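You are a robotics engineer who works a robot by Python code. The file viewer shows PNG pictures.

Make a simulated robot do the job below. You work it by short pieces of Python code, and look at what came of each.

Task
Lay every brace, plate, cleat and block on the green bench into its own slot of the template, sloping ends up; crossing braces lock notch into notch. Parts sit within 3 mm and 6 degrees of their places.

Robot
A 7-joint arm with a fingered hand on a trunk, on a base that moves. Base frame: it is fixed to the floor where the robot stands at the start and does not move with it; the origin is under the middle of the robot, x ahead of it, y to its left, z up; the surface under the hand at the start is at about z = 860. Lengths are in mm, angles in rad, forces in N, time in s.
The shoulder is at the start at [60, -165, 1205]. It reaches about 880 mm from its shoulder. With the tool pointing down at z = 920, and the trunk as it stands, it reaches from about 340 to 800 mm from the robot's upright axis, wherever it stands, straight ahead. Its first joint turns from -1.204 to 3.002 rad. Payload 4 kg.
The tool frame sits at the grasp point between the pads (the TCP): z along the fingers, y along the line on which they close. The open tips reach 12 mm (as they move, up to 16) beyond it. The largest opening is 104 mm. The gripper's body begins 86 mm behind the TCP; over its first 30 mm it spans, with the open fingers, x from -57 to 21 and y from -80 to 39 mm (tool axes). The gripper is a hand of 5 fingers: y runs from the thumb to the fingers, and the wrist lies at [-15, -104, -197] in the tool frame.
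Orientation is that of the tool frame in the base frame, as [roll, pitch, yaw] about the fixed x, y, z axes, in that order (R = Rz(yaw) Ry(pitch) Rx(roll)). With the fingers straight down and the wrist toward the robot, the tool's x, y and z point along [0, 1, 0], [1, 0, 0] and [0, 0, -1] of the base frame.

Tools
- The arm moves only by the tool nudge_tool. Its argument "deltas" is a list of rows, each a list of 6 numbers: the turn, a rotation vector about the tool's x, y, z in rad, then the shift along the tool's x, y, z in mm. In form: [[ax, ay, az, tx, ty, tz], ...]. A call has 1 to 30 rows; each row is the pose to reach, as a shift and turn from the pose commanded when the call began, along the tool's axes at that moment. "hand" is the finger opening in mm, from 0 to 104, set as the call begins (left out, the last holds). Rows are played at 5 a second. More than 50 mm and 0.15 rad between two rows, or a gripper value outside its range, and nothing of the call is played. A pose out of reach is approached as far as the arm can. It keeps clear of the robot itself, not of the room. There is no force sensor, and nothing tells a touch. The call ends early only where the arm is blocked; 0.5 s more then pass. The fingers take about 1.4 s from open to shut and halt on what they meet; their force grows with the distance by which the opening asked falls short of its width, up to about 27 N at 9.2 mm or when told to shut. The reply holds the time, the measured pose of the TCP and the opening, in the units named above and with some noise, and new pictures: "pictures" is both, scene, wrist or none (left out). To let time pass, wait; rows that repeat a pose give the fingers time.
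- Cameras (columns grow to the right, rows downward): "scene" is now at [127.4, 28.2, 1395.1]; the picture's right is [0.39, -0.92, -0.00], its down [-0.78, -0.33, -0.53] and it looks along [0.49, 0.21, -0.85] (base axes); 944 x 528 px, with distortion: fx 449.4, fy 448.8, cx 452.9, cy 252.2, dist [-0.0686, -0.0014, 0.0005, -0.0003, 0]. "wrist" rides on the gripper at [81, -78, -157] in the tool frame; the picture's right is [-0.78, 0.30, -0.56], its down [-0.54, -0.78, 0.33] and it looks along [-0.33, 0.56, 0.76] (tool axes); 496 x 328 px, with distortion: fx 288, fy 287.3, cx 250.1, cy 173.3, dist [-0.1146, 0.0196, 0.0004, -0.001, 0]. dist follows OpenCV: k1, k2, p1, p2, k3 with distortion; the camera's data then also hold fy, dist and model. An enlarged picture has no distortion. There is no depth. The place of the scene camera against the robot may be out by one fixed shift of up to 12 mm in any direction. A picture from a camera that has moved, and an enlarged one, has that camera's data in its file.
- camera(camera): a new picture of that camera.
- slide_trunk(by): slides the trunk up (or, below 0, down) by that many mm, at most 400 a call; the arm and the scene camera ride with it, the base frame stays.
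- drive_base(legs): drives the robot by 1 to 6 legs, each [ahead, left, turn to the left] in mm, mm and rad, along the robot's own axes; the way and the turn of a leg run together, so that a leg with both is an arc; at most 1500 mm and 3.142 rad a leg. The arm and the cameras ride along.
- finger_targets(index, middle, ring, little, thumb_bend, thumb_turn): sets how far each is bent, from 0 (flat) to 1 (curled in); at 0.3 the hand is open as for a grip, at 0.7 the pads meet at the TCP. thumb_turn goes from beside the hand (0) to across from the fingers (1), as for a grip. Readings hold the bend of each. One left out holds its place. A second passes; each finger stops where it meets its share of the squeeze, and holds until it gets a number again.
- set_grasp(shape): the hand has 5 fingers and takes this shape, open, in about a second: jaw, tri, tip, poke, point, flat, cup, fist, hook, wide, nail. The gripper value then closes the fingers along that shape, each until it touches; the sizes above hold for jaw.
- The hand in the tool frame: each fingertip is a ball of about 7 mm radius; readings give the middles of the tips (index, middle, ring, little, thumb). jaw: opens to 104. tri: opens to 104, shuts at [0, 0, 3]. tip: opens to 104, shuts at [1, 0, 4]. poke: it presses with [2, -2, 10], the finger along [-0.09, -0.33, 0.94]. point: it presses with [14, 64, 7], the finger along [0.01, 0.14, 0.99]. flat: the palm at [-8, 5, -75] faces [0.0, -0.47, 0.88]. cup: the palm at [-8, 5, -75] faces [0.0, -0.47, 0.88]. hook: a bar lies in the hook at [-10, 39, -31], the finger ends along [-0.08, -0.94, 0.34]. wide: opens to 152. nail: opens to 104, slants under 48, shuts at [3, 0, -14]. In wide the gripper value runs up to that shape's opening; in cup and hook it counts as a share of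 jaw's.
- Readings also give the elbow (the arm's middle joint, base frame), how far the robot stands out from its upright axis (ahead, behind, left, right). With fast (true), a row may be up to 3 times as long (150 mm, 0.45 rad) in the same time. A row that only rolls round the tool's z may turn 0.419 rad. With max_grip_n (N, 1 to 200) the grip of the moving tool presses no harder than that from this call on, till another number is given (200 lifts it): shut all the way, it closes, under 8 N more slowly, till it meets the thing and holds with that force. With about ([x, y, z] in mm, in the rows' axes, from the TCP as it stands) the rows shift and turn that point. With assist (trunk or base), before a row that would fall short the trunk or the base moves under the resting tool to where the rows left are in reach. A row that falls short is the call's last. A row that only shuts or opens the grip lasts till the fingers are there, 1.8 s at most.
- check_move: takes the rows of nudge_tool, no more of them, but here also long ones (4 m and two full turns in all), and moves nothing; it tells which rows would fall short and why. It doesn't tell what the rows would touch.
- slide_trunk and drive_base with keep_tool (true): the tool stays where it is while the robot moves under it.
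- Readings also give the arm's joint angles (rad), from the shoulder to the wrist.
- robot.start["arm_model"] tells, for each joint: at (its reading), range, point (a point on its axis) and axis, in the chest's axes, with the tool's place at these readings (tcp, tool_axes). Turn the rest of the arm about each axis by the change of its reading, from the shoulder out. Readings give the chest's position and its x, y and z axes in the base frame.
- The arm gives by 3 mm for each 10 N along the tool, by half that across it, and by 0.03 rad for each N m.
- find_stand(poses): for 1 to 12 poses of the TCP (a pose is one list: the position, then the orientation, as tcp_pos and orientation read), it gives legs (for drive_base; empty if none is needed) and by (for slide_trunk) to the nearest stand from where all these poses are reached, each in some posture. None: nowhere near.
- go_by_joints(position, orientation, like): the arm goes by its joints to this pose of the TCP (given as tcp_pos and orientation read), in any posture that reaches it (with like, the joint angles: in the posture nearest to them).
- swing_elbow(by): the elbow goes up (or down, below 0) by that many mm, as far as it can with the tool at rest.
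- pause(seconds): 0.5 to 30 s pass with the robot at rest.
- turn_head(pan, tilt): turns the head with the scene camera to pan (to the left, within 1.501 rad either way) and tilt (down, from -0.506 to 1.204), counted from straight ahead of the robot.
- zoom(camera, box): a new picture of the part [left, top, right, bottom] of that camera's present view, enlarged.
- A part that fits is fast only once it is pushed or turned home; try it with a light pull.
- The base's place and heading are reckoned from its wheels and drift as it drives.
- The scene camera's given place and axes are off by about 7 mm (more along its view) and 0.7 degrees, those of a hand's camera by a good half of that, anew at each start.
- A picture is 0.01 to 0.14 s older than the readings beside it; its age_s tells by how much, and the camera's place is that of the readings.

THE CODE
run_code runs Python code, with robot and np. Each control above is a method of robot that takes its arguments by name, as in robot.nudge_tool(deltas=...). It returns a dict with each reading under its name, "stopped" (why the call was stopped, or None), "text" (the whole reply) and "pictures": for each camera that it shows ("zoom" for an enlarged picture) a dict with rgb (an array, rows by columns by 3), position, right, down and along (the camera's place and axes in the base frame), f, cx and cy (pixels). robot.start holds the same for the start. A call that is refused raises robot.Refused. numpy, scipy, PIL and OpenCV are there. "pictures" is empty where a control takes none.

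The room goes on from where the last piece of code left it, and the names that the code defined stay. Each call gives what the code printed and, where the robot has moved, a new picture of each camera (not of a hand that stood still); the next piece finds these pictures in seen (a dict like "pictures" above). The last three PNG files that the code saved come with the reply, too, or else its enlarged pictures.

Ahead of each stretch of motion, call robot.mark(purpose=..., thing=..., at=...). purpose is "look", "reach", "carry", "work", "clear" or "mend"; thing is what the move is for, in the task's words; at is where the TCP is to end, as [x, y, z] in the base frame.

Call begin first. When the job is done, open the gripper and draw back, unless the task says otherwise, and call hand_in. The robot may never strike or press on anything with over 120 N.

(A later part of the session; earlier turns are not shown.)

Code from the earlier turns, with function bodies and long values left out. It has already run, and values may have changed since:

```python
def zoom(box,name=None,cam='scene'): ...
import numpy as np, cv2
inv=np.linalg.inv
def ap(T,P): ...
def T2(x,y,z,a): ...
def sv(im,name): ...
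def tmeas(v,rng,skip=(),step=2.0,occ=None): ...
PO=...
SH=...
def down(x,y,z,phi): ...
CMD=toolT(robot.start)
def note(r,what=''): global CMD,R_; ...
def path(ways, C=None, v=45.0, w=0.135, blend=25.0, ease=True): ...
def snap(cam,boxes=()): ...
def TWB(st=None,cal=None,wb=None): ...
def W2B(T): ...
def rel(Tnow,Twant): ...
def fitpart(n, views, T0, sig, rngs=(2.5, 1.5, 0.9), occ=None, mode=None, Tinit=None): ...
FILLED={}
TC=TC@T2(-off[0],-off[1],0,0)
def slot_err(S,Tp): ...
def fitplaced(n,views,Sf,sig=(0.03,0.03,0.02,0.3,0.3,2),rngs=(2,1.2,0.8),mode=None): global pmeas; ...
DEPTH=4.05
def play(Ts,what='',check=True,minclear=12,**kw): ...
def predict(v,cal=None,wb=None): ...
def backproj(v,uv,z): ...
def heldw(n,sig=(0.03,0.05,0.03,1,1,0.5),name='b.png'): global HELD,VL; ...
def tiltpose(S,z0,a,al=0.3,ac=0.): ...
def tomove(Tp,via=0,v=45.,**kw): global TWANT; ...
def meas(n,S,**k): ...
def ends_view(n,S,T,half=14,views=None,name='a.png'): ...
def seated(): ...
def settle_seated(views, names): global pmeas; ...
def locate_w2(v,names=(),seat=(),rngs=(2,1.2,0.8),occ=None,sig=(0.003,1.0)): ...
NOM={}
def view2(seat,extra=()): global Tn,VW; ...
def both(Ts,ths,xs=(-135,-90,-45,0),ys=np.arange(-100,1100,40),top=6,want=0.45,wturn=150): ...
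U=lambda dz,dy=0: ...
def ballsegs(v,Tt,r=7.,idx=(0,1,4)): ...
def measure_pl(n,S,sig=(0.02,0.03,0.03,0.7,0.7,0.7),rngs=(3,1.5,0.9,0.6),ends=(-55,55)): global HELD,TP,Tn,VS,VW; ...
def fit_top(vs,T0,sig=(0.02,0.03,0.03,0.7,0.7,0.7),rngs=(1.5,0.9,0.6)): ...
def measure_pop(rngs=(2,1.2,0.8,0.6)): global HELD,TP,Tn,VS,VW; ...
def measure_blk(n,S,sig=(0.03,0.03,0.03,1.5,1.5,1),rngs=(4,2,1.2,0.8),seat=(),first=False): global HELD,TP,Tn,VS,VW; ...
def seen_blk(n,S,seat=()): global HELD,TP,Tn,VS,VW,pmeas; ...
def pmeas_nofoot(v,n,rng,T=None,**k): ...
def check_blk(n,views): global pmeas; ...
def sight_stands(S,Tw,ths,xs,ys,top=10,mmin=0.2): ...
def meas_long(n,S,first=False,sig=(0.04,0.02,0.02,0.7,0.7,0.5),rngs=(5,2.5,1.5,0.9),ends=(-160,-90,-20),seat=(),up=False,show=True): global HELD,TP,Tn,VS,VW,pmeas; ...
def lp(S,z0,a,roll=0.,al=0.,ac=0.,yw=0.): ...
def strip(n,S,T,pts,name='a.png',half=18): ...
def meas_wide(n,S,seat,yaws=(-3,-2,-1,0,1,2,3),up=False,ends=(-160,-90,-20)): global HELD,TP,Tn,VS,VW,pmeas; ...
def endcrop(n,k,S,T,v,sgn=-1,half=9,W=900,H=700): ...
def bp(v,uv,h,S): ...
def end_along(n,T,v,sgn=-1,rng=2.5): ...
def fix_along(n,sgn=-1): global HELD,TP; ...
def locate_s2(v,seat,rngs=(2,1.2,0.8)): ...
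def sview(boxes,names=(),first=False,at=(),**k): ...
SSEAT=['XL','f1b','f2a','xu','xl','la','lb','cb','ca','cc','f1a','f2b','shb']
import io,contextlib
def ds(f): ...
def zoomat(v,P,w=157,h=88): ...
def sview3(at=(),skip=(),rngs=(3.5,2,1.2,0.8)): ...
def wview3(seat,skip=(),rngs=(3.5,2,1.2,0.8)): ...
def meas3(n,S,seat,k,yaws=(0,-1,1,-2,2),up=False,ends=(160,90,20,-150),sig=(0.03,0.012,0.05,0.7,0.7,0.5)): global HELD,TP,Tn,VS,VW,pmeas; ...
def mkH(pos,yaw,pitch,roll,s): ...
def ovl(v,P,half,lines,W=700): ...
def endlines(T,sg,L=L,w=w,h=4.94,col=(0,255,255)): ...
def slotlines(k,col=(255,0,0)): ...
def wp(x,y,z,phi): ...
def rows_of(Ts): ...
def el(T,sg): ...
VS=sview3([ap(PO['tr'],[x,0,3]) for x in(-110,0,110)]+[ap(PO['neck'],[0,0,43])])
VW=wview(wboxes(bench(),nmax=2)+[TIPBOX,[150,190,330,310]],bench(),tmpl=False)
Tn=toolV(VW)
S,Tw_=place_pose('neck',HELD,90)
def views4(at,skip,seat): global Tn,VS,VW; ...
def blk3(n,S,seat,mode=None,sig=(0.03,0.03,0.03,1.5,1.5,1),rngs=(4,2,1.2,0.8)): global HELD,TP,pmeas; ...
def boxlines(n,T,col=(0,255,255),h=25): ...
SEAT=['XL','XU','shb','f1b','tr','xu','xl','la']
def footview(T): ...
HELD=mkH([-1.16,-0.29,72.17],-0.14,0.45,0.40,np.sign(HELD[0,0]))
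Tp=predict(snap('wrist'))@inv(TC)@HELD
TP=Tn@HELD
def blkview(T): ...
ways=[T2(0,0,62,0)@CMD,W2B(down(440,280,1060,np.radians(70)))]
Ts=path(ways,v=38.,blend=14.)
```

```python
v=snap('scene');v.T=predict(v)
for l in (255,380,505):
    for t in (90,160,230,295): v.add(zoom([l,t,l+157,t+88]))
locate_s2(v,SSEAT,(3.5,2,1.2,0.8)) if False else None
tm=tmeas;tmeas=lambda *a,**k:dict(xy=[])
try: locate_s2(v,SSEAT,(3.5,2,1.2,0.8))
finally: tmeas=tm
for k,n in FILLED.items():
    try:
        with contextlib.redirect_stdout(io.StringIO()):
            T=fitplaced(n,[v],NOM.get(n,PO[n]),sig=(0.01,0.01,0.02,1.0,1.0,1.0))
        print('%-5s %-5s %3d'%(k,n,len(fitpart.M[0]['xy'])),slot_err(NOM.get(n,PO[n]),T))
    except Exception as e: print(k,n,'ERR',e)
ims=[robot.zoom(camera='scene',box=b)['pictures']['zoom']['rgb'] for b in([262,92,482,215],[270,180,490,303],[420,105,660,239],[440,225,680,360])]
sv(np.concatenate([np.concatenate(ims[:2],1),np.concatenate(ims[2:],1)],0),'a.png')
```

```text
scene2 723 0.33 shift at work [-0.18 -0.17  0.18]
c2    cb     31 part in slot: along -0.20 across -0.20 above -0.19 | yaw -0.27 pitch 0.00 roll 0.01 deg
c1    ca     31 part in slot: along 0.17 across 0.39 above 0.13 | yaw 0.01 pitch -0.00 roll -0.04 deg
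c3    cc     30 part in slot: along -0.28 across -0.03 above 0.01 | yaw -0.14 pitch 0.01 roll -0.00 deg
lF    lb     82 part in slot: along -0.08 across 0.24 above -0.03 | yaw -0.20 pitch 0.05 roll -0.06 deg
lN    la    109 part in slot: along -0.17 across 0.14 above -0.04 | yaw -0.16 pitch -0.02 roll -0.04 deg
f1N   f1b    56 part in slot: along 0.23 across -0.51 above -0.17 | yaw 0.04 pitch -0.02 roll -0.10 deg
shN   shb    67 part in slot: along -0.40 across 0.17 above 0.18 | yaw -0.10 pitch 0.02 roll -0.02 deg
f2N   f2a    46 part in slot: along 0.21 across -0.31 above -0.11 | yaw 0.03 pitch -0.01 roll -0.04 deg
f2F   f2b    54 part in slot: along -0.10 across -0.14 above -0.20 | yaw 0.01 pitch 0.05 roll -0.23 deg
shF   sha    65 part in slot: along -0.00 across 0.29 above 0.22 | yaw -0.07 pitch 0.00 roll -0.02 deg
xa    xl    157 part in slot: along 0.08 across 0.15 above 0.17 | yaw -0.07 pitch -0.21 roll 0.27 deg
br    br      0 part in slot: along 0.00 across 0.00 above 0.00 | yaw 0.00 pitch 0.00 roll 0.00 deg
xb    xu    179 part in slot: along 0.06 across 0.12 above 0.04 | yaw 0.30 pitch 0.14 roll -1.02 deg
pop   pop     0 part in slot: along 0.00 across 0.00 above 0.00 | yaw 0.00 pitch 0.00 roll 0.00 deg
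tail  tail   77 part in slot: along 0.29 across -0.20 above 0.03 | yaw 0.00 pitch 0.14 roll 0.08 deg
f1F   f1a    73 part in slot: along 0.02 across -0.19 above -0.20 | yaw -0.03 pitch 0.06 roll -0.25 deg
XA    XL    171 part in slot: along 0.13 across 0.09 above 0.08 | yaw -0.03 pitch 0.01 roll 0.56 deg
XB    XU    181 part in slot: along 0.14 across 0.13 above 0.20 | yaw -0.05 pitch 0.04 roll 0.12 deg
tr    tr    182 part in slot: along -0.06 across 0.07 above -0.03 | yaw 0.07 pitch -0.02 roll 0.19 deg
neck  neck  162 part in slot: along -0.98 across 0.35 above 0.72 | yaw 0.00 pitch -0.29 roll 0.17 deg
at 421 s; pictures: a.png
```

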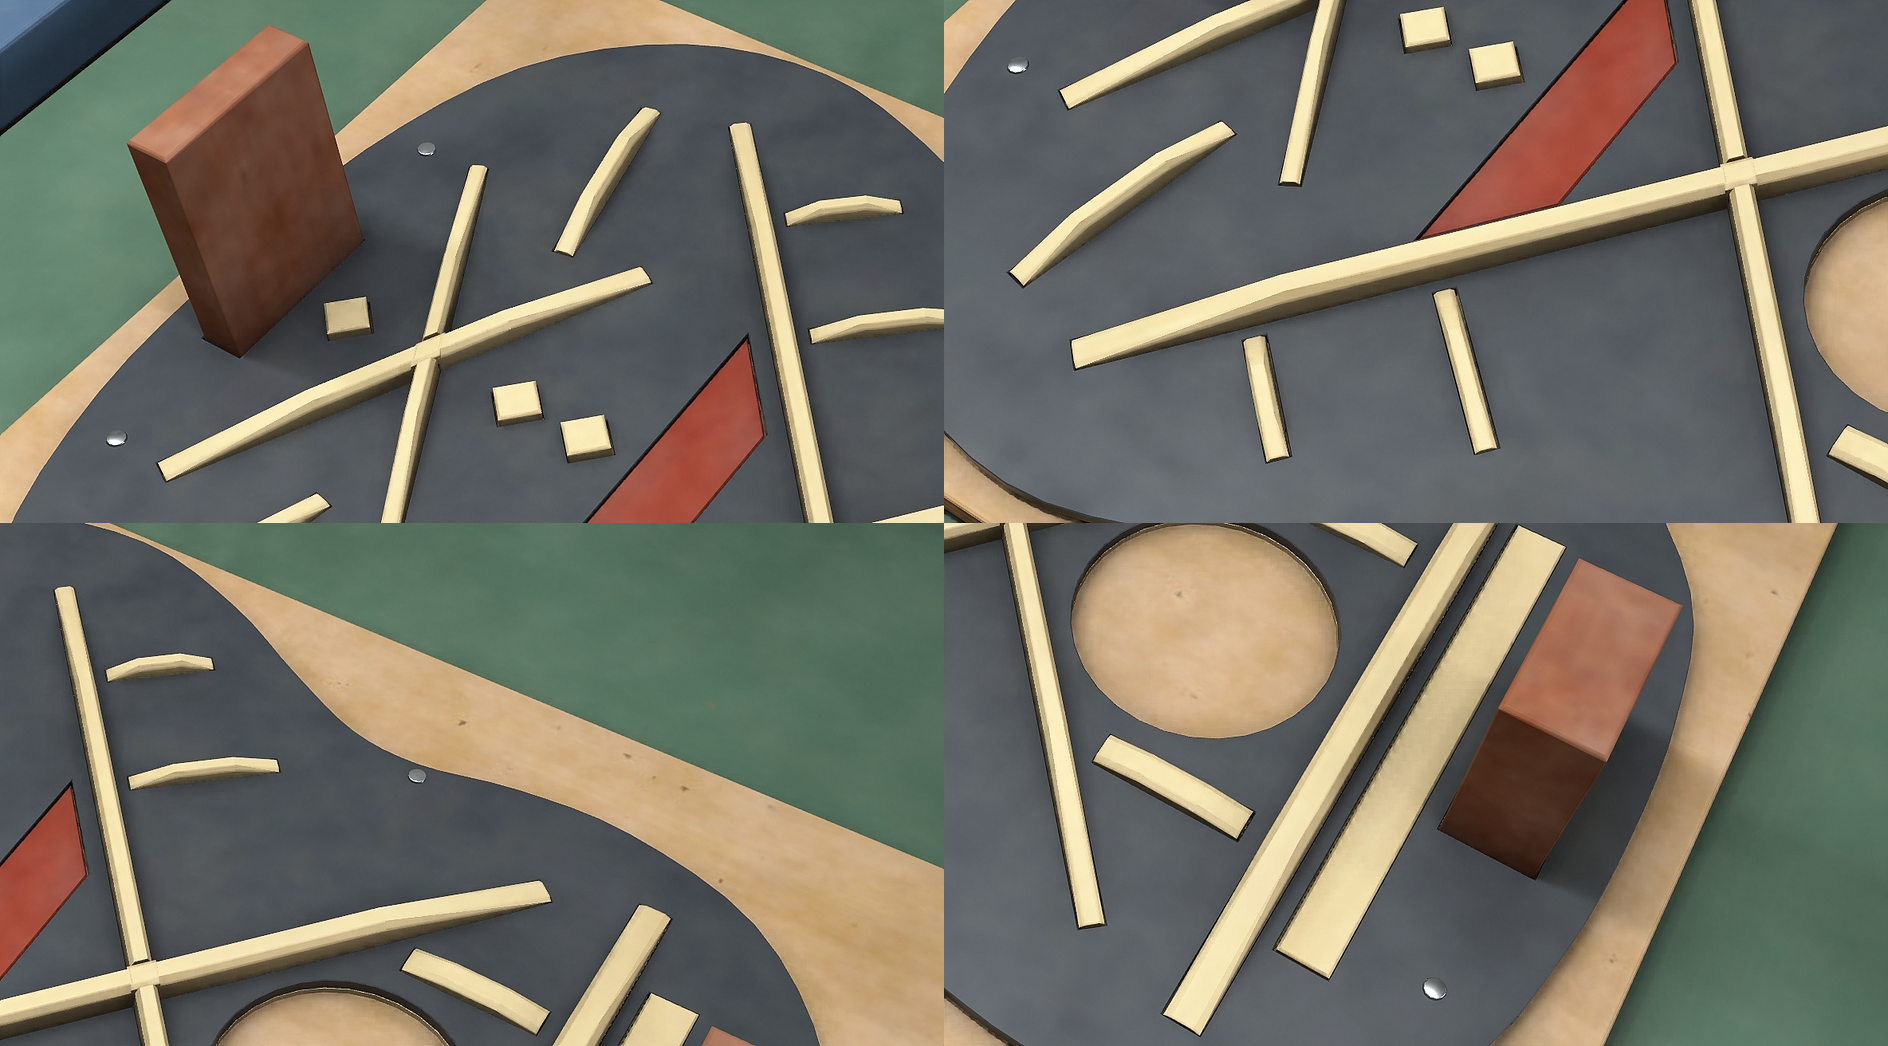

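Request:
hand_in()

```text
Handed in.
```

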